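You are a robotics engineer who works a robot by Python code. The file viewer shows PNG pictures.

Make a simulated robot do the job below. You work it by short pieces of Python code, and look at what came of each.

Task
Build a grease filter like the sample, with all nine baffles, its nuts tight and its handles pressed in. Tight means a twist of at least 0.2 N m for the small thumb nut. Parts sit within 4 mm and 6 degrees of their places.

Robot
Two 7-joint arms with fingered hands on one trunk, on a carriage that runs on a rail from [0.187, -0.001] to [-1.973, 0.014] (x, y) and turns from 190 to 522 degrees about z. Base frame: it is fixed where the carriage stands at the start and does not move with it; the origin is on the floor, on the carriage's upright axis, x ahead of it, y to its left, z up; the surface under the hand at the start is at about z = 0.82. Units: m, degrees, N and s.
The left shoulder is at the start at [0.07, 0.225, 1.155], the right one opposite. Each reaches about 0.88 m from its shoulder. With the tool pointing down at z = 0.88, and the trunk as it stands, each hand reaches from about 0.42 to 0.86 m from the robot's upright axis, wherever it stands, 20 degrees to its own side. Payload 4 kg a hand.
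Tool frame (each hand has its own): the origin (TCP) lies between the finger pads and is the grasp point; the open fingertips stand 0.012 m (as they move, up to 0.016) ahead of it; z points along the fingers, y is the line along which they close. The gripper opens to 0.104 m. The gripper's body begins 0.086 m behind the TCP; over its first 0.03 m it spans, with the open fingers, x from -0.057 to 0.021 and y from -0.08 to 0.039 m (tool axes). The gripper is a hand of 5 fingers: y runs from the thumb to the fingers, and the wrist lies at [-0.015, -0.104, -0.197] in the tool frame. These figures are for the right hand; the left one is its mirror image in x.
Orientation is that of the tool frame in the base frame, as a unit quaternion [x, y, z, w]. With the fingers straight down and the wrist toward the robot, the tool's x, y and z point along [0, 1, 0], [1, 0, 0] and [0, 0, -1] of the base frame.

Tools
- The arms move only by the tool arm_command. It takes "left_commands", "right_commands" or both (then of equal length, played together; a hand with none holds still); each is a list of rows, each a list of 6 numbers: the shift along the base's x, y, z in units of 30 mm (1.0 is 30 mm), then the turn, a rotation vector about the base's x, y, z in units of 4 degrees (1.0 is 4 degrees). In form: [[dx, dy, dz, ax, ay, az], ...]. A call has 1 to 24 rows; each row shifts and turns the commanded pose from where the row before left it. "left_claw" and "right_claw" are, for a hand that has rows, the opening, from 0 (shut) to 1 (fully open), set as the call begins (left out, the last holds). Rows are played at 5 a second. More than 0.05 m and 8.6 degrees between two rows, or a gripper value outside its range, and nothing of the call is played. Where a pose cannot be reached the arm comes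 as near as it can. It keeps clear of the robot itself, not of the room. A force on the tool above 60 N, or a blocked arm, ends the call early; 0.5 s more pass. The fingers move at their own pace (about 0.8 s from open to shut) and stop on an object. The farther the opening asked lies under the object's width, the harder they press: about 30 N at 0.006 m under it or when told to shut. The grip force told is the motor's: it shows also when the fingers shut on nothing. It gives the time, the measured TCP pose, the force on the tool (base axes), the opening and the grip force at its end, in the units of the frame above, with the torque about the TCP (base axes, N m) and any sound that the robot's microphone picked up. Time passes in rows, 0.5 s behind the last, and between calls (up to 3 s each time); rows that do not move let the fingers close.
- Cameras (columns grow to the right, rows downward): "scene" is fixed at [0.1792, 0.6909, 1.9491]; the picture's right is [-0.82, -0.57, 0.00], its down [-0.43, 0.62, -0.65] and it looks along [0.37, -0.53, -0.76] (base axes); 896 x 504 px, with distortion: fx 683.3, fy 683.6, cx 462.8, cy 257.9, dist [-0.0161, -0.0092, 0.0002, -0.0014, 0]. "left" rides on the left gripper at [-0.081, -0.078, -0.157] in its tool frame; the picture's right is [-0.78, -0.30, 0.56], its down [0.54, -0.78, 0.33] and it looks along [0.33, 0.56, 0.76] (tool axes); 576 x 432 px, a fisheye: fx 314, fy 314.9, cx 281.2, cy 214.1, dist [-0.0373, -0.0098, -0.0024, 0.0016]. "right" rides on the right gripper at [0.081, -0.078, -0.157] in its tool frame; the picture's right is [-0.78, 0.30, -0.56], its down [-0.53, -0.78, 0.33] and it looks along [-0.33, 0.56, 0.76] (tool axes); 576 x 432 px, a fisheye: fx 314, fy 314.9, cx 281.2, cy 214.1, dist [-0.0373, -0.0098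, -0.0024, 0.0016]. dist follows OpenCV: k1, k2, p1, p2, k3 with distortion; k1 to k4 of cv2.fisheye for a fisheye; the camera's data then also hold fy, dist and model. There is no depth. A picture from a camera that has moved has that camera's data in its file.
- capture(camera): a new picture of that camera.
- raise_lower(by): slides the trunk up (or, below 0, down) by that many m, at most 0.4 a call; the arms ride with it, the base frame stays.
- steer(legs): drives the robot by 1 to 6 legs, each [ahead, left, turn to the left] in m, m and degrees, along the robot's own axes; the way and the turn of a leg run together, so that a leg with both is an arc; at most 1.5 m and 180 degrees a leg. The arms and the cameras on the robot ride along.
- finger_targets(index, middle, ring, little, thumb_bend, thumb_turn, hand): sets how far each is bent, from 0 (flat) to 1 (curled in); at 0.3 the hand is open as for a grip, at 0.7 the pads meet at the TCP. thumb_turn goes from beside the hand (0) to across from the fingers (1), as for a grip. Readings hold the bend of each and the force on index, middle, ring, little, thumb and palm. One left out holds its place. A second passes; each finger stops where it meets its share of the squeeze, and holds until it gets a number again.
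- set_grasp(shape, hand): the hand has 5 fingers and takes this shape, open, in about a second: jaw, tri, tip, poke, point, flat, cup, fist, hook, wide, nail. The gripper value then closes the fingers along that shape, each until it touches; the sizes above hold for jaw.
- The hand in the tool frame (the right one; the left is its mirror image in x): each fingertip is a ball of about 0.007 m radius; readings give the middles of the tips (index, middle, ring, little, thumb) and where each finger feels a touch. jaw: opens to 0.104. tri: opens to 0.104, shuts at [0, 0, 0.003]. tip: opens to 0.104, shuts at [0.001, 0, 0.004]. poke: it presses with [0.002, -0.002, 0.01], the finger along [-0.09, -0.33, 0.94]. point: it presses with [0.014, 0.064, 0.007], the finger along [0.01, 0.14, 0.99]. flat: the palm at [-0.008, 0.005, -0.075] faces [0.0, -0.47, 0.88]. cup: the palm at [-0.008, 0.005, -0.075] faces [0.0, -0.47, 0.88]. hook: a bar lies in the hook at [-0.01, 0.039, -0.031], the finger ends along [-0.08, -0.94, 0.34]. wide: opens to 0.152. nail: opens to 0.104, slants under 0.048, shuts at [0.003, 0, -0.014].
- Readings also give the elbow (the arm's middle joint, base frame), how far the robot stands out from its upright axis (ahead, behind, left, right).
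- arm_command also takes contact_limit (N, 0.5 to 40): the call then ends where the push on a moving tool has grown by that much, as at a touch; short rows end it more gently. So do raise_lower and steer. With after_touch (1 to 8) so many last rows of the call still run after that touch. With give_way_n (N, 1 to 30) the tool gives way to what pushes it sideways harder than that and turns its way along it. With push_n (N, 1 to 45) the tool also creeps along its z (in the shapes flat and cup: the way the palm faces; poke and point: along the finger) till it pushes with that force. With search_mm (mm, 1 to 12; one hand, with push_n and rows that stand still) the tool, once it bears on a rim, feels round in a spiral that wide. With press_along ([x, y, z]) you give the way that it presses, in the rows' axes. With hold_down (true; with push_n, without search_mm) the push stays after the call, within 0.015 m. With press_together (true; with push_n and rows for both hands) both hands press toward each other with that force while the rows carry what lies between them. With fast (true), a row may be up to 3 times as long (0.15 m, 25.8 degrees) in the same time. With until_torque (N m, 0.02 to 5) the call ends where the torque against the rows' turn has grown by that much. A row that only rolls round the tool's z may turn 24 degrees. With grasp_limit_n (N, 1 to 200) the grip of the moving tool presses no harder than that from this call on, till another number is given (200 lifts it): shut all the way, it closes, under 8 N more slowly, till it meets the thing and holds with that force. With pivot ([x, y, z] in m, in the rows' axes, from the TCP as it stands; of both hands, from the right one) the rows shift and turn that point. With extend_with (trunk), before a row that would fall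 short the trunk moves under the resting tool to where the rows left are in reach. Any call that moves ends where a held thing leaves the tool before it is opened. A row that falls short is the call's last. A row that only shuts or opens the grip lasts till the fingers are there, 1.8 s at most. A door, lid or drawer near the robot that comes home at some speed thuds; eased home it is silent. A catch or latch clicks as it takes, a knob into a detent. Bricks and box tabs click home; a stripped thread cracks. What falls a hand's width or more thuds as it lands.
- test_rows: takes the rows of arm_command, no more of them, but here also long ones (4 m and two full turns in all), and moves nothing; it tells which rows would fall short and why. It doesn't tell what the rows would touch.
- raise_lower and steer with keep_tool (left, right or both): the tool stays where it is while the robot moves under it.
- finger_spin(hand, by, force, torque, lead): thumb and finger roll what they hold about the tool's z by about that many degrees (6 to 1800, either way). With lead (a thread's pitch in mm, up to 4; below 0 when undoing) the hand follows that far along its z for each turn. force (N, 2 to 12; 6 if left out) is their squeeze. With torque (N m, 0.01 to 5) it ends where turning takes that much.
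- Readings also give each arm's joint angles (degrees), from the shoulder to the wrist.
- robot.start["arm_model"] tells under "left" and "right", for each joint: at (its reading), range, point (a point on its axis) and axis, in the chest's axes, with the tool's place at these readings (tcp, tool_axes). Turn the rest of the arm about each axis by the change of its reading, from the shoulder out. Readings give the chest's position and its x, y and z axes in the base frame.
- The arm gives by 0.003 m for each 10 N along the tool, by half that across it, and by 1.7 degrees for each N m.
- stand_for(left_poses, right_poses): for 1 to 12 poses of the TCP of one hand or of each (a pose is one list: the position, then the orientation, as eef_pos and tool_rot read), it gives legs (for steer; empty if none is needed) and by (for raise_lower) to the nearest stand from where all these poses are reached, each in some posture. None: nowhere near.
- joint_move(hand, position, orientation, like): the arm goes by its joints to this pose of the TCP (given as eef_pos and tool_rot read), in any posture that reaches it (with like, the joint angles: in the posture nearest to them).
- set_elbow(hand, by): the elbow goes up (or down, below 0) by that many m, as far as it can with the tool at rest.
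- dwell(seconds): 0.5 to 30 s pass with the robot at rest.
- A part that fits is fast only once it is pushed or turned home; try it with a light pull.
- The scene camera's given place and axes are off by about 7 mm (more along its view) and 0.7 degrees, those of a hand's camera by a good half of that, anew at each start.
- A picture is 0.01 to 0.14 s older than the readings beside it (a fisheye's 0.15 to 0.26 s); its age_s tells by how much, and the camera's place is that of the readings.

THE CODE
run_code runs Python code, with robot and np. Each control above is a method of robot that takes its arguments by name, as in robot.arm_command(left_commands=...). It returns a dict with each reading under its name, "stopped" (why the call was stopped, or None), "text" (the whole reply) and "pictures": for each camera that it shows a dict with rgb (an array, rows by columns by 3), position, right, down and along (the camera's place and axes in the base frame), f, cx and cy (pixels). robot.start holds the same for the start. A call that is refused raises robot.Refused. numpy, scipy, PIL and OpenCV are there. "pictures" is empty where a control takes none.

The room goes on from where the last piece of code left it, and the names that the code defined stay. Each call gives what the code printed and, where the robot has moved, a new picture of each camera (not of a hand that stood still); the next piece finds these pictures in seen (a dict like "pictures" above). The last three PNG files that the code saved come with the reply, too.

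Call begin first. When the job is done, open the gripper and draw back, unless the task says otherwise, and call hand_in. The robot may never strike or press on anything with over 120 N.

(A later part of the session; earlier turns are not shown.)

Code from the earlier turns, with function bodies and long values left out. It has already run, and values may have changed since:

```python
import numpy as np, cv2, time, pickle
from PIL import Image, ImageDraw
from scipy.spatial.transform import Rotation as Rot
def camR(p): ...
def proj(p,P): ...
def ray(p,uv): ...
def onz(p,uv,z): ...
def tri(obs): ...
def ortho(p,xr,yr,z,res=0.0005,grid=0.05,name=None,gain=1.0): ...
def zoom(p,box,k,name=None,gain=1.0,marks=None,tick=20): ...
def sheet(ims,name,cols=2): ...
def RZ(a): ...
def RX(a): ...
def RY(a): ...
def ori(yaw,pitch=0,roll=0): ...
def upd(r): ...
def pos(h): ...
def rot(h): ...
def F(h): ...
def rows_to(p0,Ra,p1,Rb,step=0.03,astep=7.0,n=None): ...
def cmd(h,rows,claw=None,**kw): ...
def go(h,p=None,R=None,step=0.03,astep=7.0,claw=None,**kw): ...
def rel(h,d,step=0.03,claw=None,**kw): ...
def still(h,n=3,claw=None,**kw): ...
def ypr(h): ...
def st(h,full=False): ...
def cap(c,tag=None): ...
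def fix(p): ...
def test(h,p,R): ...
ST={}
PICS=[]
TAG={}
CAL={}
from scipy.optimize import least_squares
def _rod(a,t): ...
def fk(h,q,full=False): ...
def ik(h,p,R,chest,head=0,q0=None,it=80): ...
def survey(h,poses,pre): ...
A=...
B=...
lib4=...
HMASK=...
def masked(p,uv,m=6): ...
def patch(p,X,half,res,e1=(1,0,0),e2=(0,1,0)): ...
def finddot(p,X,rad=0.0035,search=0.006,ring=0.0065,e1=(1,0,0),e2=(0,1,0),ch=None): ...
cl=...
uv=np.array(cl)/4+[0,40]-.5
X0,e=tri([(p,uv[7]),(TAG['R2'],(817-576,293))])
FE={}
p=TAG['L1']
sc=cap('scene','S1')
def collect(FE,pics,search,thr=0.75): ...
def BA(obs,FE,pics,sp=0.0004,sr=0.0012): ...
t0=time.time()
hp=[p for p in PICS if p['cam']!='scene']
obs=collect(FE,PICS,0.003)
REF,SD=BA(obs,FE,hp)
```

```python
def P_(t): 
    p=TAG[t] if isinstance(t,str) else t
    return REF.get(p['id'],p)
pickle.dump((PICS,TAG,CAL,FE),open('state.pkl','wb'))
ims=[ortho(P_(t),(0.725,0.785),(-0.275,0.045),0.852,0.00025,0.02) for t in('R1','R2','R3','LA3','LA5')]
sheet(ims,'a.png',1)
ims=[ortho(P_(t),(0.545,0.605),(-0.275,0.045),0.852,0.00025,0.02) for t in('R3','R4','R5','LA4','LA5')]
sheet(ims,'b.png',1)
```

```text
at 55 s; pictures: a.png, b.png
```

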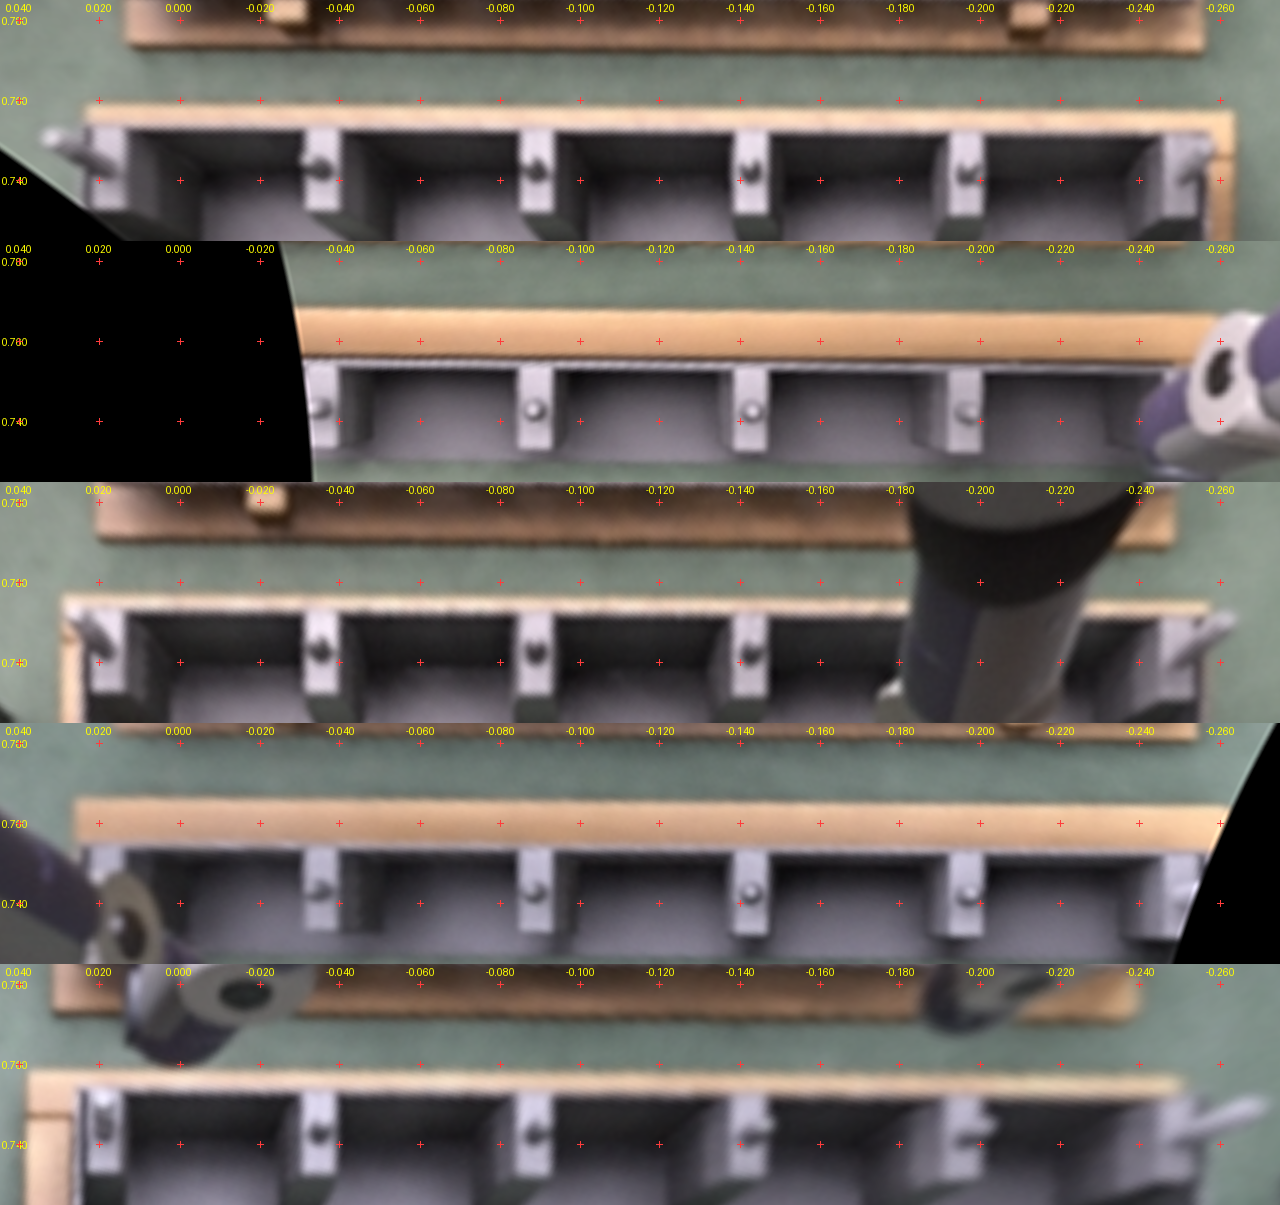

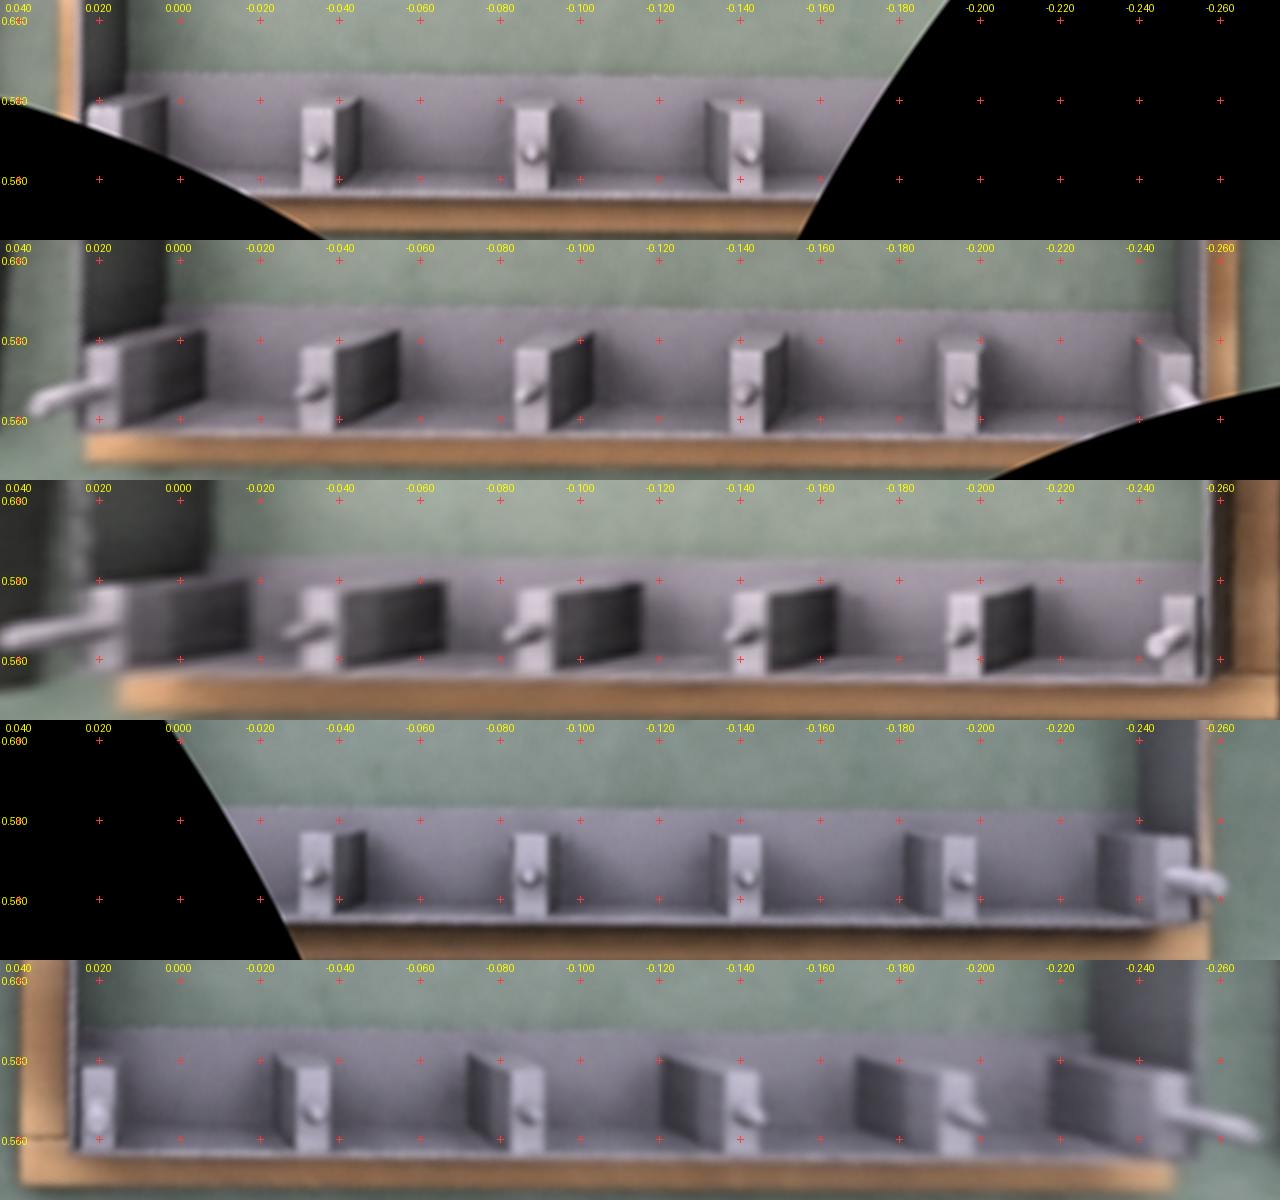

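```python
sheet([ortho(P_('RA2'),(0.53,0.78),(-0.56,-0.29),0.8385,0.0004,0.02),ortho(P_('RA1'),(0.76,1.01),(-0.6,-0.33),0.8483,0.0004,0.02)],'a.png',2)
sheet([ortho(P_('LA0'),(0.53,0.79),(0.03,0.29),0.8223,0.0004,0.02),ortho(P_('L1'),(0.53,0.79),(0.14,0.40),0.8223,0.0004,0.02)],'b.png',2)
sheet([zoom(TAG['RA2'],(130,50,310,240),4,gain=1.2),zoom(TAG['RA0'],(60,170,310,350),3,gain=1.2)],'c.png',2)
```

```text
at 55 s; pictures: a.png, b.png, c.png
```

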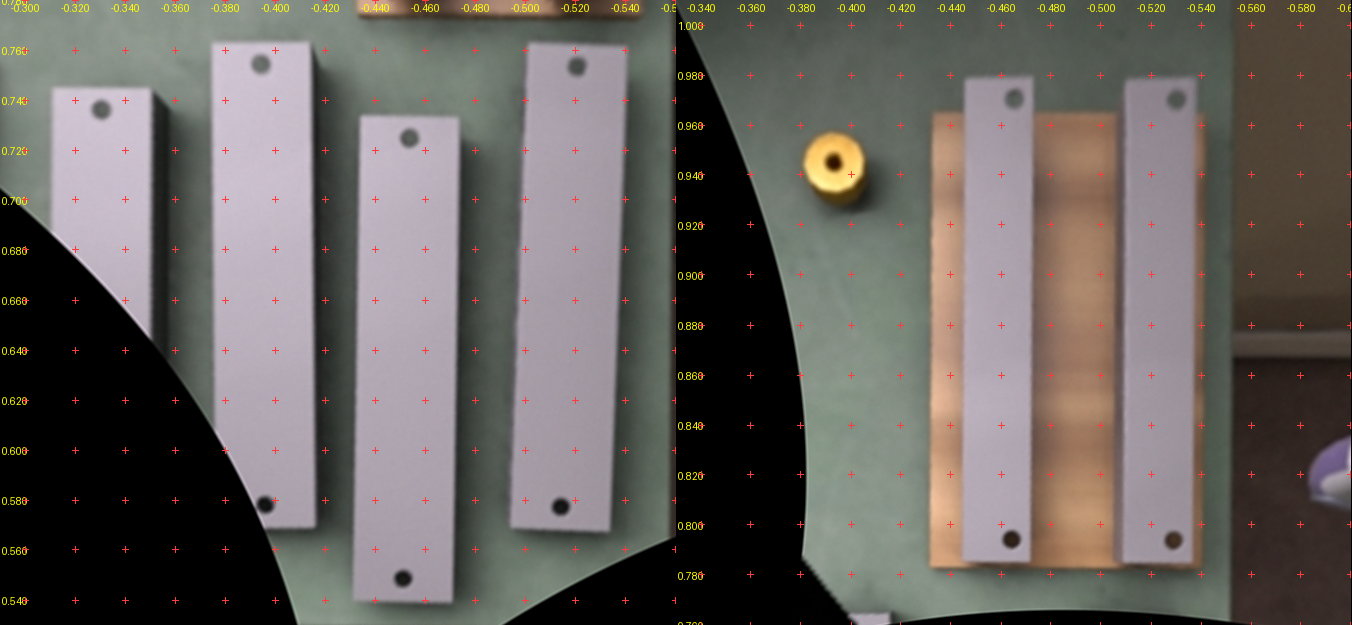

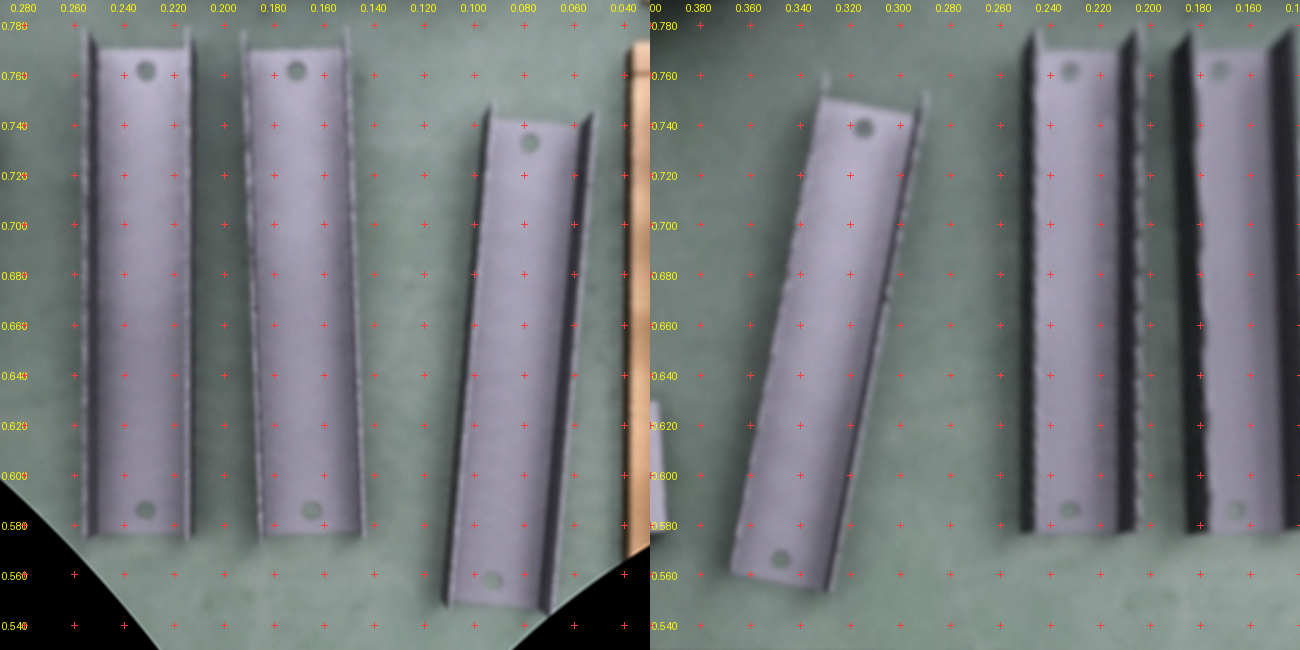

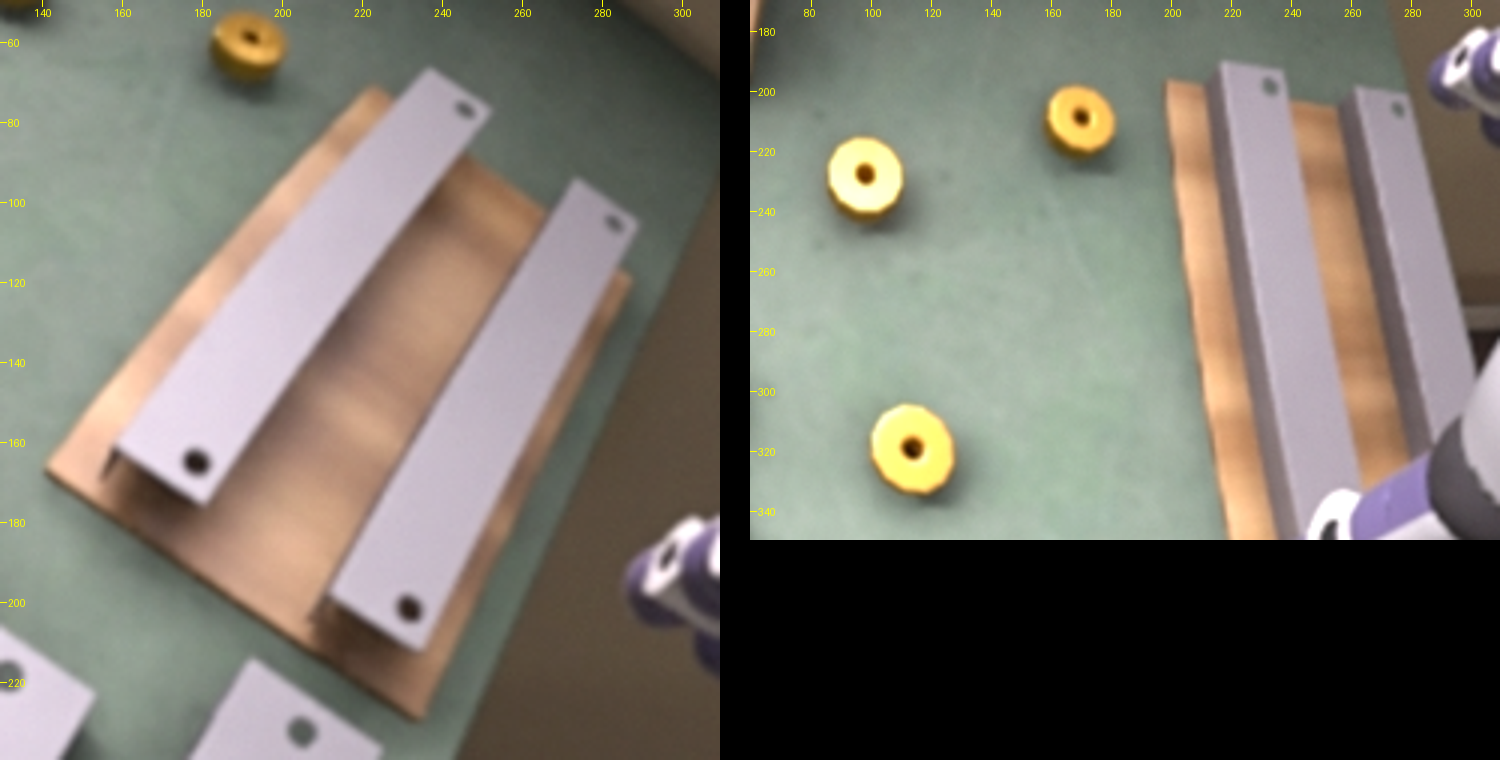

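```python
go('left',[0.68,0.03,1.03],ori(0))
print(test('right',[0.76,-0.09,1.05],ori(90,70)).split('\n')[0])
print(test('right',[0.76,-0.09,1.05],ori(70,60)).split('\n')[0])
```

```text
every row is in reach
every row is in reach
at 56 s; pictures: scene, left
```

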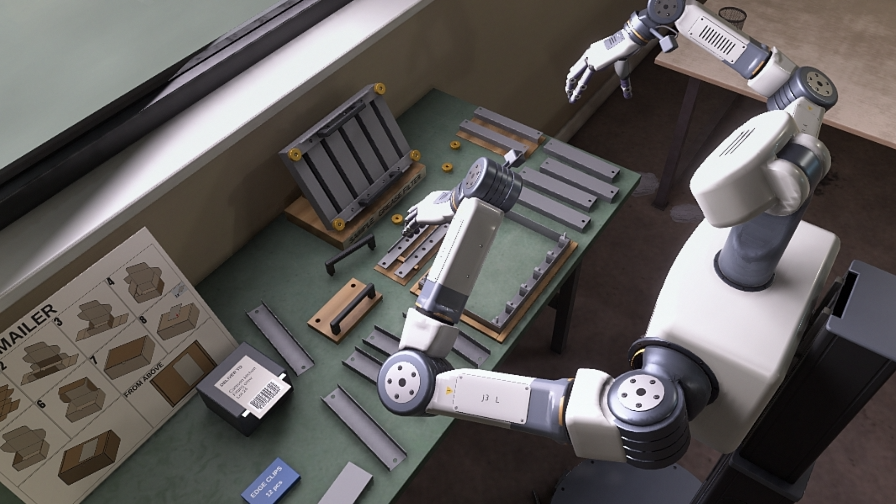

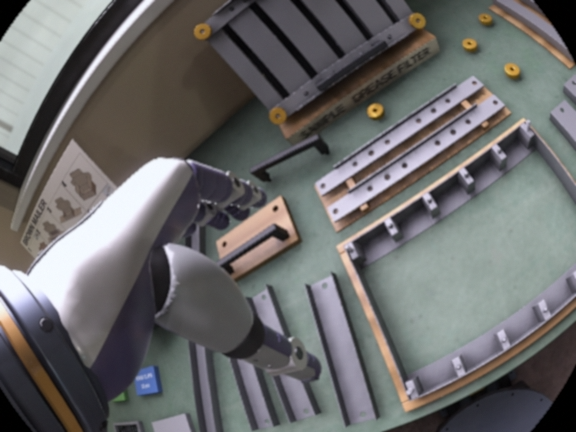

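```python
go('right',[0.76,-0.25,1.04],ori(80,60)); go('right',[0.77,-0.10,1.03],ori(85,65)); still('right',2)
st('right',1)
def sideview(p,h,label,res=0.00035):
    c=pos(h); R=rot(h)
    a=np.arange(-0.075,0.075,res); b=np.arange(-0.10,0.025,res)
    B,A=np.meshgrid(b,a,indexing='ij'); P=c+A[...,None]*R[:,1]+B[...,None]*R[:,2]
    uv=proj(p,P).astype(np.float32); I=Image.fromarray(cv2.remap(np.ascontiguousarray(p['rgb']),uv[...,0],uv[...,1],cv2.INTER_CUBIC)); D=ImageDraw.Draw(I)
    for y in np.arange(-0.06,0.061,0.02):
        for z in np.arange(-0.08,0.021,0.02):
            u=(y+0.075)/res; v=(z+0.10)/res; D.line([u-2,v,u+2,v],fill=(255,0,0)); D.line([u,v-2,u,v+2],fill=(255,0,0))
    D.text((3,3),label,fill=(255,255,0)); return I
ims=[]
for shp in('jaw','tip','nail'):
    upd(robot.set_grasp(shape=shp,hand='left'))
    for w in(0.046,0.024,0.004):
        still('left',4,claw=w/0.104); p=cap('right')
        print(shp,w,ST['left_gripper_width'],ST['left_fingertips'],ST['left_bend'])
        ims.append(sideview(p,'left','%s %.3f'%(shp,w)))
sheet(ims,'a.png',3)
```

```text
right pos [ 0.7689 -0.1013  1.0308] ypr [84.2 64.9  0.9] F [-0.7, 0.3, 0.6] T [0.0, -0.02, 0.02] w 0.1038 gf 0.1 ff [0.0, 0.1, 0.0, 0.1, 0.1, 0.0]
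   j [46.7, 28.1, -27.7, 68.1, 138.0, -70.6, -79.3] elbow [0.455, -0.3784, 0.9608] chest [0.1504, -0.0016, 1.1549] 
   tips [[0.0057, 0.0582, 0.002], [-0.0107, 0.0591, 0.0036], [-0.0287, 0.0595, 0.0001], [-0.0431, 0.0568, -0.019], [0.0002, -0.059, 0.0018]] [0.3, 0.3, 0.3, 0.3, 0.3, 0.97]
jaw 0.046 0.0464 [[-0.0061, 0.0298, 0.0043], [0.011, 0.0298, 0.0041], [0.0273, 0.0307, -0.0001], [0.0421, 0.0321, -0.0122], [-0.0003, -0.0311, 0.0027]] [0.52, 0.52, 0.52, 0.52, 0.52, 1.0]
jaw 0.024 0.0236 [[-0.0057, 0.0189, 0.0046], [0.0106, 0.0194, 0.0038], [0.0272, 0.0189, -0.0001], [0.0419, 0.022, -0.0119], [-0.0001, -0.0201, 0.0028]] [0.61, 0.61, 0.61, 0.6, 0.61, 1.0]
jaw 0.004 0.0047 [[-0.0065, 0.0097, 0.0037], [0.0119, 0.0094, 0.0042], [0.0264, 0.0101, 0.0003], [0.0431, 0.0116, -0.0122], [0.0004, -0.009, 0.0032]] [0.69, 0.69, 0.68, 0.68, 0.68, 1.0]
tip 0.046 0.0442 [[0.0002, 0.0304, 0.0044], [0.0091, -0.0043, -0.0466], [0.0245, -0.0066, -0.0552], [0.0366, -0.008, -0.0619], [0.0004, -0.0317, 0.0033]] [0.52, 0.93, 0.95, 0.96, 0.54, 1.0]
tip 0.024 0.0226 [[-0.0002, 0.0193, 0.0046], [0.0091, -0.0043, -0.0466], [0.0252, -0.0065, -0.0557], [0.0359, -0.0078, -0.062], [-0.0004, -0.0199, 0.0035]] [0.6, 0.93, 0.95, 0.96, 0.62, 1.0]
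tip 0.004 0.006 [[-0.0008, 0.0096, 0.0031], [0.0091, -0.0043, -0.0466], [0.0256, -0.0069, -0.0547], [0.0373, -0.0078, -0.0611], [0.0001, -0.0106, 0.0027]] [0.68, 0.93, 0.95, 0.96, 0.68, 1.0]
nail 0.046 0.0451 [[-0.001, 0.0295, -0.0137], [0.0091, -0.0043, -0.0466], [0.0256, -0.0069, -0.0547], [0.0356, -0.0083, -0.0618], [-0.0013, -0.0297, -0.0151]] [0.61, 0.93, 0.95, 0.96, 0.4, 1.0]
nail 0.024 0.0237 [[-0.0023, 0.0194, -0.0136], [0.0091, -0.0043, -0.0466], [0.0256, -0.0069, -0.0547], [0.0356, -0.0083, -0.0618], [-0.0017, -0.0202, -0.0152]] [0.71, 0.93, 0.95, 0.96, 0.5, 1.0]
nail 0.004 0.0031 [[-0.0041, 0.0099, -0.014], [0.0091, -0.0043, -0.0466], [0.0256, -0.0069, -0.0547], [0.0356, -0.0083, -0.0618], [-0.0022, -0.01, -0.0152]] [0.75, 0.93, 0.95, 0.96, 0.5, 1.0]
at 80 s; pictures: scene, right, left, a.png
```

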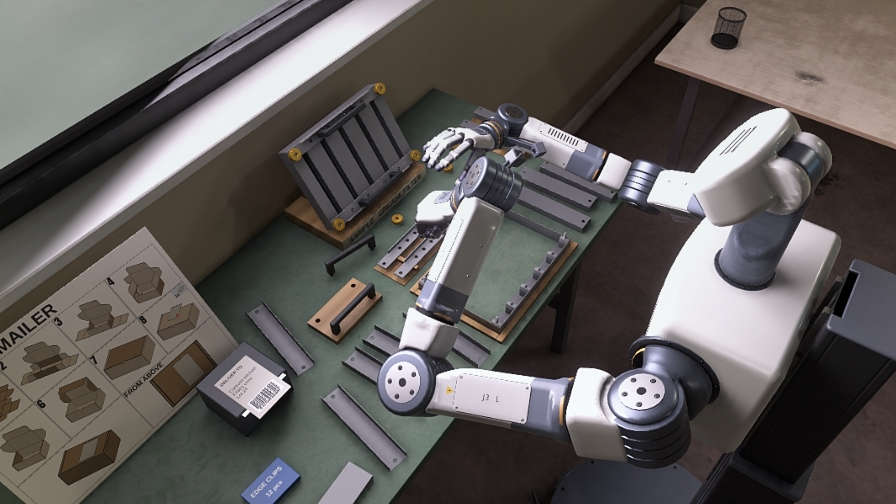

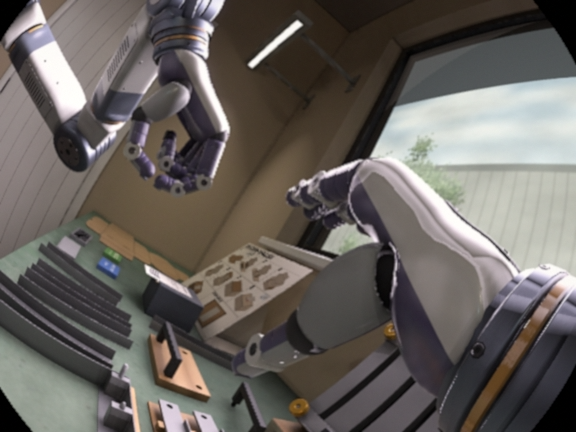

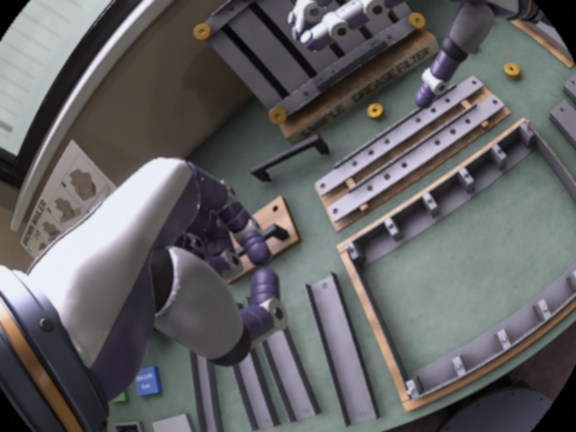

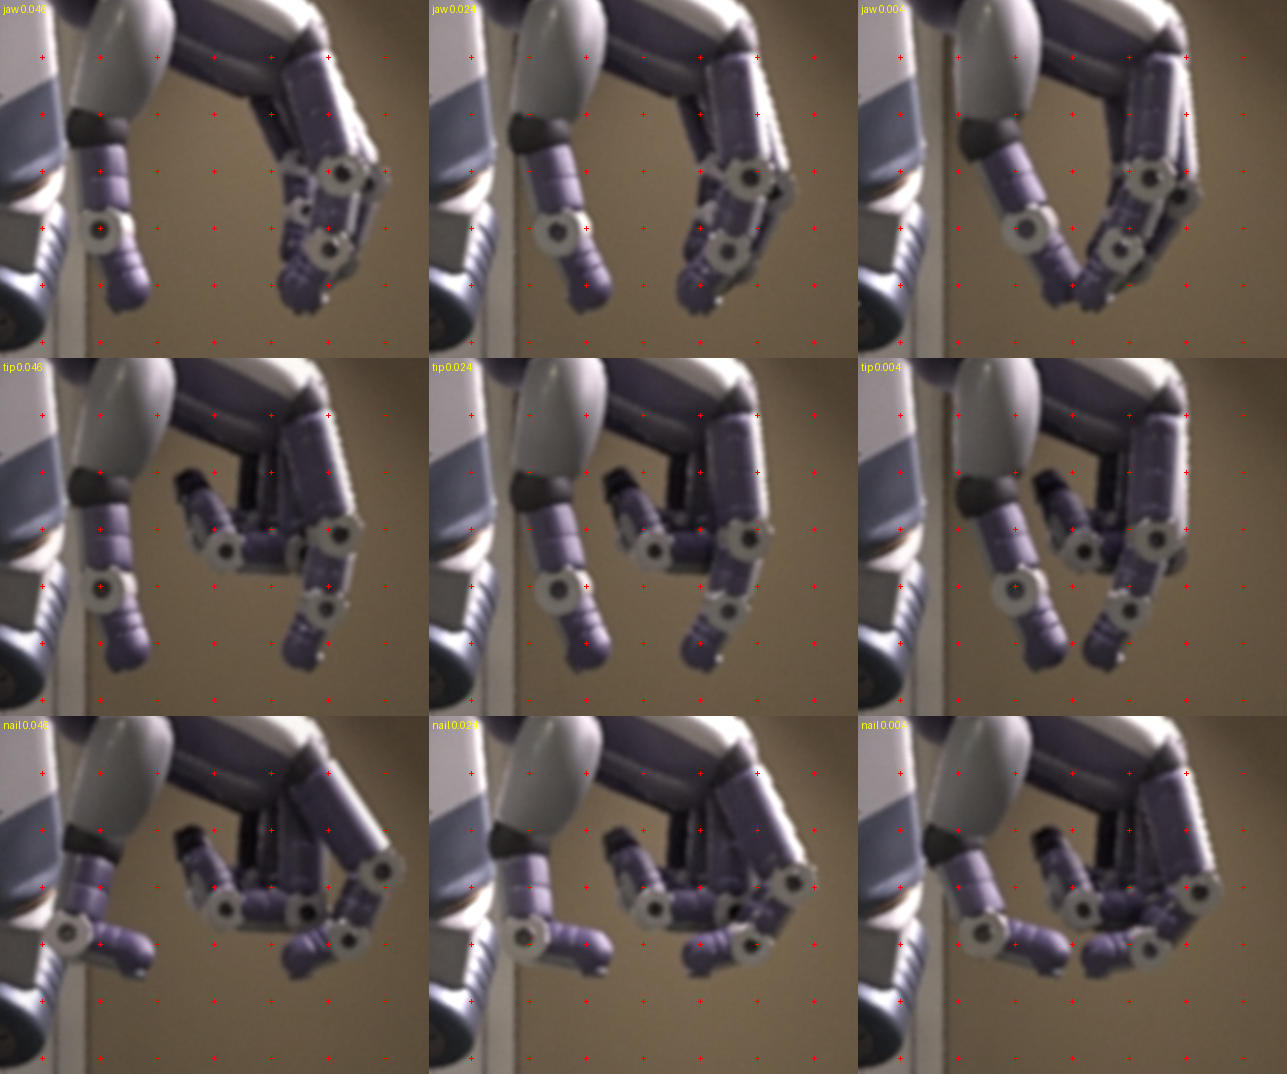

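```python
lib5=r'''
from scipy.ndimage import map_coordinates, gaussian_filter
def seg(a,b,step=0.002,trim=0.001):
    a=np.array(a,float); b=np.array(b,float); L=np.linalg.norm(b-a); t=(b-a)/L
    s=np.linspace(trim,L-trim,max(2,int(L/step))); return np.hstack([a+s[:,None]*t,np.tile(t,(len(s),1))])
def circ(c,r,n=24):
    a=np.arange(n)*2*np.pi/n; z=0*a
    return np.hstack([np.array(c)+r*np.stack([np.cos(a),np.sin(a),z],1),np.stack([-np.sin(a),np.cos(a),z],1)])
def hitbox(o,P,lo,hi,eps=0.0006):
    d=P-o; L=np.linalg.norm(d,axis=1); d=d/L[:,None]; d=np.where(np.abs(d)<1e-9,1e-9,d)
    t1=(np.array(lo)-o)/d; t2=(np.array(hi)-o)/d
    tn=np.minimum(t1,t2).max(1); tf=np.maximum(t1,t2).min(1)
    return (np.minimum(tf,L-eps)-np.maximum(tn,0))>2e-4
def handboxes(h,p_,R_,w=0.05,ztip=0.012):
    e=w/2+0.02
    B=[((-0.052,-0.005,-0.03),(0.018,e+0.012,ztip)),((-0.013,-e-0.008,-0.03),(0.013,0.005,ztip)),((-0.058,-0.058,-0.13),(0.022,max(0.045,e+0.02),-0.03)),((-0.05,-0.14,-0.24),(0.025,-0.02,-0.12))]
    if h=='left': B=[((-hi[0],lo[1],lo[2]),(-lo[0],hi[1],hi[2])) for lo,hi in B]
    return (np.array(p_),np.array(R_),B)
def visible(p,P,occ):
    ok=np.ones(len(P),bool)
    for c,R,B in occ:
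        o=(p['position']-c)@R; Q=(P-c)@R
        for lo,hi in B: ok&=~hitbox(o,Q,lo,hi)
    uv=proj(p,P); H,W=p['rgb'].shape[:2]
    ok&=(uv[:,0]>5)&(uv[:,0]<W-6)&(uv[:,1]>5)&(uv[:,1]<H-6)&((P-p['position'])@p['along']>0)
    if p['cam']!='scene':
        ok&=np.hypot(uv[:,0]-281,uv[:,1]-214)<312
        if p.get('mask',True):
            for i in np.where(ok)[0]:
                u=uv[i,0] if p['cam']=='right' else 562.4-uv[i,0]
                if cv2.pointPolygonTest(p.get('poly',HMASK),(float(u),float(uv[i,1])),False)>0: ok[i]=False
    return ok
def lin(p):
    if 'lin' not in p: p['lin']=(p['rgb'].astype(np.float32)/255)**1.6*255
    return p['lin']
def edges(p,P,T,r):
    uv=proj(p,P); t=proj(p,P+T*1e-4)-uv; t/=np.linalg.norm(t,axis=1)[:,None]+1e-12; n=np.stack([-t[:,1],t[:,0]],1)
    s=np.arange(-r-1,r+1.01,0.25); G=0; im=lin(p); pr=[]
    for c in range(3):
        a=0
        for k in(-1,0,1):
            Q=uv[:,None]+s[None,:,None]*n[:,None]+k*t[:,None]
            a=a+map_coordinates(im[...,c],[Q[...,1],Q[...,0]],order=1,mode='nearest')/3
        G=G+(a[:,6:]-a[:,:-6])**2; pr.append(a)
    G=np.sqrt(G/3); ss=s[3:-3]
    G2=G.copy(); G2[:,1:-1]=(G[:,:-2]+2*G[:,1:-1]+G[:,2:])/4
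    pk=np.zeros_like(G2,bool); pk[:,1:-1]=(G2[:,1:-1]>=G2[:,:-2])&(G2[:,1:-1]>G2[:,2:])
    sc=np.where(pk,np.sqrt(G2)*np.exp(-0.5*(ss/(0.8*r))**2),0); j=np.clip(sc.argmax(1),1,len(ss)-2); i=np.arange(len(P))
    a,b,c=G2[i,j-1],G2[i,j],G2[i,j+1]; off=ss[j]+0.25*np.clip((a-c)/(2*(a-2*b+c)-1e-9),-1,1)
    w=np.where(sc[i,j]>0,np.clip((b-3)/12,0,1),0)
    return uv+off[:,None]*n,n,w
def fit(model,c,R,pics,occ=(),sp=(0.004,0.004,0.004),sr=(3,3,3),rs=(4,3,2,1.5,1.5),verbose=True):
    """model: dict(E edges, B boxes). priors in base axes"""
    c0=np.array(c,float); Ra=np.array(R); x=np.zeros(6); E=model['E']; sig=np.r_[sp,np.radians(sr)]
    pose=lambda x:(c0+x[:3],Rot.from_rotvec(x[3:]).as_matrix()@Ra)
    for r in rs:
        c,R=pose(x); P=E[:,:3]@R.T+c; T=E[:,3:]@R.T; D=[]
        for p in pics:
            ok=visible(p,P,list(occ)+[(c,R,model['B'])])
            if ok.sum()<3: continue
            m,n,w=edges(p,P[ok],T[ok],r); D.append((p,E[ok,:3],m,n,w))
        def res(x):
            c,R=pose(x); return np.concatenate([((proj(p,X@R.T+c)-m)*n).sum(1) for p,X,m,n,w in D])
        W=np.concatenate([d[4] for d in D])
        for it in range(6):
            e=res(x); J=np.stack([(res(x+np.eye(6)[k]*1e-5)-e)/1e-5 for k in range(6)],1)
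            w=W/(1+(e/max(0.4,r/3))**2)/1.5**2
            H=J.T@(J*w[:,None])+np.diag(1/sig**2); x=x-np.linalg.solve(H,J.T@(w*e)+x/sig**2)
    e=res(x); c,R=pose(x); sd=np.sqrt(np.diag(np.linalg.inv(H)))
    if verbose: print('  fit c',np.round(c,4),'ypr',np.round(Rot.from_matrix(R).as_euler('ZYX',degrees=True),2),'n',len(e),'inl %.2f'%((W*(np.abs(e)<0.6)).sum()/len(e)),'sd',np.round(sd[:3]*1e3,2),np.round(np.degrees(sd[3:]),2))
    return c,R
def overlay(p,items,occ=(),k=3,pad=14,gain=1.15,box=None):
    pts=[]
    for model,c,R in items:
        P=model['E'][:,:3]@R.T+c; ok=visible(p,P,list(occ)+[(c,R,model['B'])]); pts.append(proj(p,P[ok]))
    A=np.vstack(pts); H,W=p['rgb'].shape[:2]
    if box is None: box=(max(0,A[:,0].min()-pad),max(0,A[:,1].min()-pad),min(W,A[:,0].max()+pad),min(H,A[:,1].max()+pad))
    box=[int(b) for b in box]; im=zoom(p,box,k,gain=gain,tick=0); D=ImageDraw.Draw(im)
    for q,col in zip(pts,[(255,0,0),(0,255,0),(0,200,255),(255,255,0)]*5):
        for u,v in q: D.point([((u-box[0]+.5)*k,(v-box[1]+.5)*k),((u-box[0]+.5)*k+1,(v-box[1]+.5)*k)],fill=col)
    return im
def frame_model(xi=0.078,xw=0.0985,hw=0.004):
    E=[];B=[]
    for s in(-1,1):
        for i in range(6):
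            y=-0.135+0.054*i
            E+=[seg((s*xi,y-hw,0),(s*xi,y+hw,0),0.0015,0.0015)]
            for t in(-1,1):
                if (i==0 and t<0) or (i==5 and t>0): continue
                E+=[seg((s*xi,y+t*hw,0),(s*xw,y+t*hw,0),0.002,0.0015)]
            B.append(((min(s*xi,s*xw),y-hw,-0.03),(max(s*xi,s*xw),y+hw,0)))
            hh=0.02 if i in(0,5) else 0.007
            B.append(((s*0.088-0.003,y-0.003,0),(s*0.088+0.003,y+0.003,hh)))
    return dict(E=np.vstack(E),B=B)
'''
open('lib5.py','w').write(lib5); exec(lib5)
FM=frame_model()
fp=[P_(t) for t in('R1','R2','R3','R4','R5','LA2','LA3','LA4','LA5','LA6','LA0')]
for xi in(0.0775,0.078):
    FC,FR=fit(frame_model(xi),[0.6544,-0.1153,0.851],RZ(-0.29),fp,rs=(2,1.5,1.5),sr=(1,1,1))
for p in fp[:9]: fit(FM,FC,FR,[p],rs=(2,1.5),sp=(.003,.003,1e-5),sr=(.01,.01,1))
# profile across long walls and end walls at post-top height
def prof(p,a,b,wdir,wid,n=81):
    s=np.linspace(0,1,n); out=0
    for k in np.linspace(-wid,wid,15):
        P=(np.array(a)+s[:,None]*(np.array(b)-a)+k*np.array(wdir))@FR.T+FC; uv=proj(p,P)
        out=out+map_coordinates(p['rgb'][...,2].astype(float),[uv[:,1],uv[:,0]],order=1)/15
    return out
for t,y in(('R2',0),('LA3',0),('R3',0.054)): print(t,'far',np.round(prof(P_(t),(0.094,y,0),(0.104,y,0),(0,1,0),0.015,21)).astype(int))
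for t,y in(('LA4',0),('R3',0.054),('R4',-0.054)): print(t,'near',np.round(prof(P_(t),(-0.094,y,0),(-0.104,y,0),(0,1,0),0.015,21)).astype(int))
for t,s in(('LA5',1),('R3',1),('R1',-1),('R5',-1)): print(t,'end',np.round(prof(P_(t),(0,s*0.136,0),(0,s*0.146,0),(1,0,0),0.015,21)).astype(int))
overlay(P_('LA4'),[(FM,FC,FR)],k=3).save('a.png')
```

```text
fit c [ 0.6551 -0.1151  0.8505] ypr [-0.4   0.01  0.11] n 1770 inl 0.89 sd [0.09 0.05 0.12] [0.08 0.08 0.03]
  fit c [ 0.6549 -0.1151  0.8503] ypr [-0.4   0.02  0.12] n 1748 inl 0.89 sd [0.09 0.05 0.12] [0.08 0.08 0.03]
  fit c [ 0.6547 -0.1151  0.8503] ypr [-0.37  0.02  0.12] n 164 inl 0.95 sd [0.25 0.14 0.01] [0.01 0.01 0.08]
  fit c [ 0.6549 -0.115   0.8503] ypr [-0.46  0.02  0.12] n 82 inl 0.98 sd [0.37 0.61 0.01] [0.01 0.01 0.38]
  fit c [ 0.655  -0.1153  0.8503] ypr [-0.32  0.02  0.12] n 169 inl 0.90 sd [0.28 0.13 0.01] [0.01 0.01 0.08]
  fit c [ 0.6552 -0.1149  0.8503] ypr [-0.42  0.02  0.12] n 219 inl 0.96 sd [0.21 0.12 0.01] [0.01 0.01 0.07]
  fit c [ 0.655  -0.1149  0.8503] ypr [-0.41  0.02  0.12] n 217 inl 0.97 sd [0.26 0.19 0.01] [0.01 0.01 0.1 ]
  fit c [ 0.6548 -0.1156  0.8503] ypr [-0.33  0.02  0.12] n 83 inl 0.96 sd [0.4  0.46 0.01] [0.01 0.01 0.27]
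  fit c [ 0.6549 -0.1148  0.8503] ypr [-0.54  0.02  0.12] n 95 inl 0.97 sd [0.29 0.44 0.01] [0.01 0.01 0.26]
  fit c [ 0.6544 -0.1149  0.8503] ypr [-0.33  0.02  0.12] n 189 inl 0.92 sd [0.23 0.13 0.01] [0.01 0.01 0.08]
  fit c [ 0.655  -0.1151  0.8503] ypr [-0.45  0.02  0.12] n 227 inl 0.92 sd [0.22 0.14 0.01] [0.01 0.01 0.08]
R2 far [ 49  45  41  37  34  32  38  60  97 136 161 159 129  93  75  85 103 116
 122 125 126]
LA3 far [ 25  25  27  32  39  45  56  74 100 125 143 150 146 138 130 125 124 124
 126 128 130]
R3 far [ 40  40  40  40  44  55  74 100 130 157 180 194 200 198 188 174 158 143
 132 127 125]
LA4 near [102 100  98  98  99 104 110 116 124 135 146 153 150 133 106  75  51  38
  36  37  40]
R3 near [106 111 116 121 126 131 138 147 157 163 157 138 110  84  68  62  63  66
  70  74  77]
R4 near [106 110 115 119 122 125 129 136 145 153 150 136 116  97  85  80  80  81
  83  85  86]
LA5 end [ 82  81  79  78  77  76  75  77  86 104 123 133 130 115 102  95  97 101
 103 104 106]
R3 end [ 64  65  65  65  66  69  77  95 118 142 160 167 167 163 158 154 151 147
 142 134 127]
R1 end [ 93  94  96  97  98  99 100 102 107 115 125 131 130 121 109  97  89  85
  83  83  84]
R5 end [131 130 129 128 128 128 129 132 137 143 145 141 125 103  80  60  47  41
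  38  35  33]
at 80 s; pictures: a.png
```

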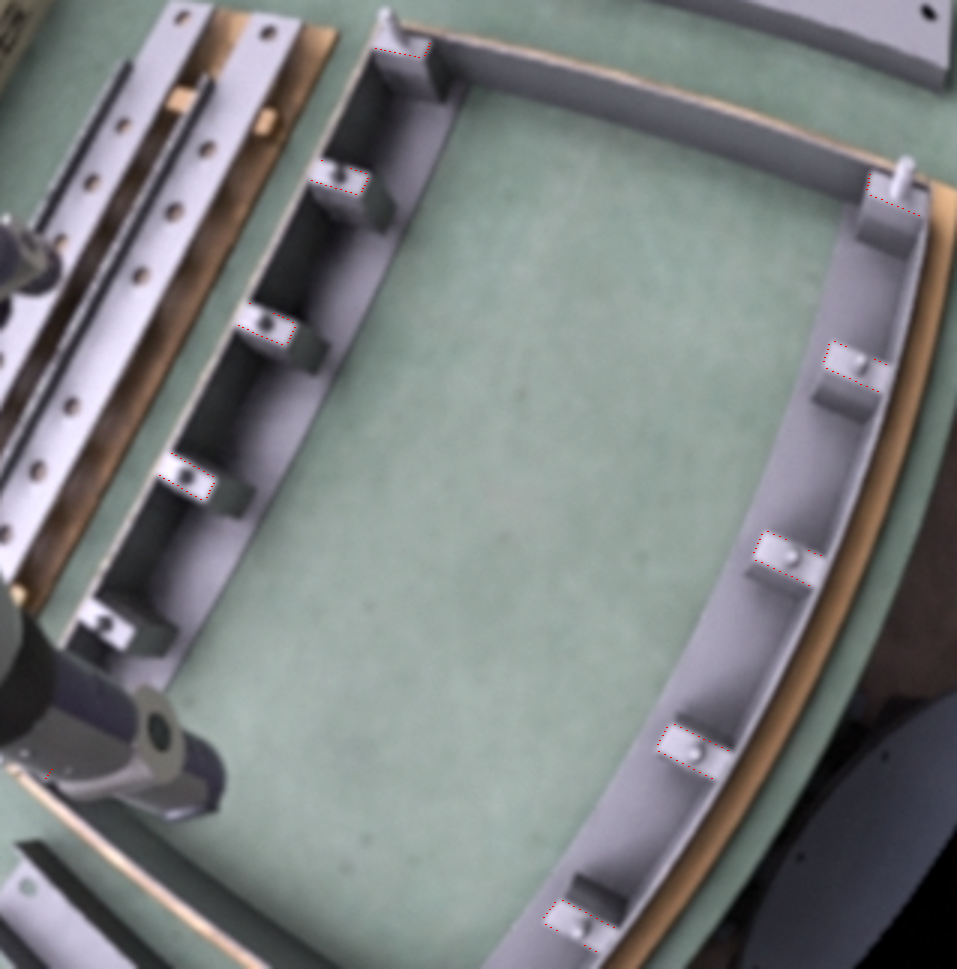

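```python
lib6=r'''
def baffle_model(up=True,L=0.097,W=0.02,H=0.018,t=0.0015):
    s=1 if up else -1; E=[]
    zw=t if up else 0
    for e in(-1,1):
        E+=[seg((e*L,-W+t,t/2*s if up else 0),(e*L,W-t,t/2*s if up else 0),0.001,0.002),circ((e*0.088,0,zw*0.7),0.0039,28)]
        E+=[seg((-L,e*W,0),(L,e*W,0),0.003,0.003),seg((-L,e*(W-t/2),s*H),(L,e*(W-t/2),s*H),0.004,0.003)]
        if up: E+=[seg((-L,e*(W-t),t),(L,e*(W-t),t),0.004,0.003)]
        for f in(-1,1): E+=[seg((e*L,f*W,0),(e*L,f*W,s*H),0.0015,0.003)]
    z=lambda a,b:(min(s*a,s*b),max(s*a,s*b))
    B=[((-L,-W,z(0,t)[0]),(L,W,z(0,t)[1])),((-L,-W,z(0,H)[0]),(L,-W+t,z(0,H)[1])),((-L,W-t,z(0,H)[0]),(L,W,z(0,H)[1]))]
    if up: B=[((-L+.001,-W+.0005,0),(L-.001,W-.0005,0.0006)),((-L+.001,-W+.0003,0),(L-.001,-W+t-.0003,H-.001)),((-L+.001,W-t+.0003,0),(L-.001,W-.0003,H-.001))]
    return dict(E=np.vstack(E),B=B)
def side_model(L=0.097,a=0.02,b=-0.007,H=0.018,t=0.0015):
    E=[]
    for e in(-1,1):
        E+=[seg((e*L,b,0),(e*L,a,0),0.001,0.002),circ((e*0.088,0,0),0.0038,28),seg((e*L,a,0),(e*L,a,-H),0.0015,0.003)]
    E+=[seg((-L,a,0),(L,a,0),0.003,0.003),seg((-L,b,0),(L,b,0),0.003,0.003),seg((-L,a,-H),(L,a,-H),0.004,0.003)]
    return dict(E=np.vstack(E),B=[((-L,b,-t),(L,a,0)),((-L,a-t,-H),(L,a,0))])
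def from2(f,n,z):
    f=np.array(f); n=np.array(n); return np.r_[(f[:2]+n[:2])/2,z],RZ(np.degrees(np.arctan2(f[1]-n[1],f[0]-n[0])))
def yawof(R): return np.degrees(np.arctan2(R[1,0],R[0,0]))
def near(pics,c,d=0.42): return [P_(p) for p in pics if p['cam']!='scene' and np.linalg.norm(p['position']-c)<d]
'''
open('lib6.py','w').write(lib6); exec(lib6)
BU=baffle_model(True); BD=baffle_model(False); SM=side_model()
FE['l3n']=np.array([0.586,0.2315,.822]); FE['l4f']=np.array([0.739,0.3146,.822]); FE['l4n']=np.array([0.5665,0.3476,.822])
PART={}
sv=PICS[:22]
print([ (p['id'],p['cam']) for p in PICS][18:24])
sv=[TAG[k] for k in TAG if k!='S1']
for k in('l1','l2','l3','l4','l5'):
    c,R=from2(FE[k+'f'],FE[k+'n'],0.8203); print(k); PART[k]=fit(BU,c,R,near(sv,c,0.45),sr=(.3,.3,2),rs=(2,1.5,1.5))
for k in('u1','u2','u3','u4'):
    c,R=from2(FE[k+'f'],FE[k+'n'],0.8383); print(k); PART[k]=fit(BD,c,R,near(sv,c,0.45),sr=(.3,.3,2),rs=(2,1.5,1.5))
for k in('c1','c2'):
    c,R=from2(FE[k+'f'],FE[k+'n'],0.8483); print(k); PART[k]=fit(SM,c,R,near(sv,c,0.45),sr=(2,.5,2),rs=(2,1.5,1.5))
sheet([overlay(P_('LA0'),[(BU,)+PART[k] for k in('l1','l2','l3')],k=2.5),overlay(P_('RA2'),[(BD,)+PART[k] for k in('u2','u3')]+[(SM,)+PART['c1']],k=2)],'a.png')
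upd(robot.set_grasp(shape='tri',hand='left')); still('left',4,claw=0.01/0.104); st('left',1)
```

```text
[(18, 'left'), (19, 'left'), (20, 'left'), (21, 'scene'), (22, 'right'), (23, 'right')]
l1
  fit c [0.6452 0.0857 0.8203] ypr [-4.89 -0.04 -0.14] n 2290 inl 0.68 sd [0.09 0.07 0.14] [0.22 0.13 0.06]
l2
  fit c [0.6738 0.1684 0.82  ] ypr [ 2.1  -0.21  0.43] n 2034 inl 0.63 sd [0.1  0.08 0.16] [0.23 0.14 0.06]
l3
  fit c [0.6738 0.2317 0.82  ] ypr [ 0.04 -0.22  0.52] n 1641 inl 0.71 sd [0.11 0.09 0.19] [0.24 0.15 0.07]
l4
  fit c [0.6527 0.3313 0.8202] ypr [-10.92  -0.11  -0.04] n 766 inl 0.70 sd [0.15 0.12 0.34] [0.27 0.22 0.11]
l5
  fit c [0.9132 0.277  0.8202] ypr [-14.38  -0.06   0.22] n 567 inl 0.62 sd [0.32 0.32 0.54] [0.26 0.23 0.17]
u1
  fit c [ 0.648  -0.3299  0.8381] ypr [-0.37 -0.05 -0.37] n 1648 inl 0.93 sd [0.09 0.07 0.12] [0.23 0.1  0.07]
u2
  fit c [ 0.6662 -0.395   0.8382] ypr [ 0.45 -0.02 -0.27] n 1497 inl 0.91 sd [0.1  0.07 0.14] [0.24 0.12 0.06]
u3
  fit c [ 0.6367 -0.4523  0.8382] ypr [-0.89 -0.06 -0.24] n 1075 inl 0.96 sd [0.1  0.08 0.21] [0.26 0.16 0.07]
u4
  fit c [ 0.6654 -0.5174  0.8384] ypr [-2.1  -0.01 -0.11] n 712 inl 0.89 sd [0.12 0.12 0.32] [0.27 0.21 0.1 ]
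c1
  fit c [ 0.8825 -0.4649  0.8482] ypr [-0.34 -0.17 -3.71] n 919 inl 0.93 sd [0.15 0.09 0.21] [0.74 0.12 0.07]
c2
  fit c [ 0.882  -0.5297  0.8482] ypr [-0.38 -0.17 -3.64] n 804 inl 0.86 sd [0.17 0.13 0.28] [0.65 0.14 0.09]
left pos [0.6782 0.0278 1.0323] ypr [ 0.2 -0.1  0.2] F [-0.2, -0.2, -0.2] T [0.02, -0.02, 0.03] w 0.0082 gf 0.0 ff [0.0, 0.0, 0.0, 0.0, 0.0, 0.1]
   j [69.3, 16.2, -53.1, 111.2, 38.7, -115.0, 64.0] elbow [0.5313, 0.3047, 1.0496] chest [0.1504, -0.0016, 1.1549] 
   tips [[-0.0092, 0.0117, 0.0045], [0.0084, 0.0113, 0.0036], [0.0242, -0.0072, -0.0543], [0.0377, -0.008, -0.0618], [0.0002, -0.0132, 0.0034]] [0.65, 0.67, 0.95, 0.96, 0.67, 1.0]
at 83 s; pictures: scene, left, a.png
```

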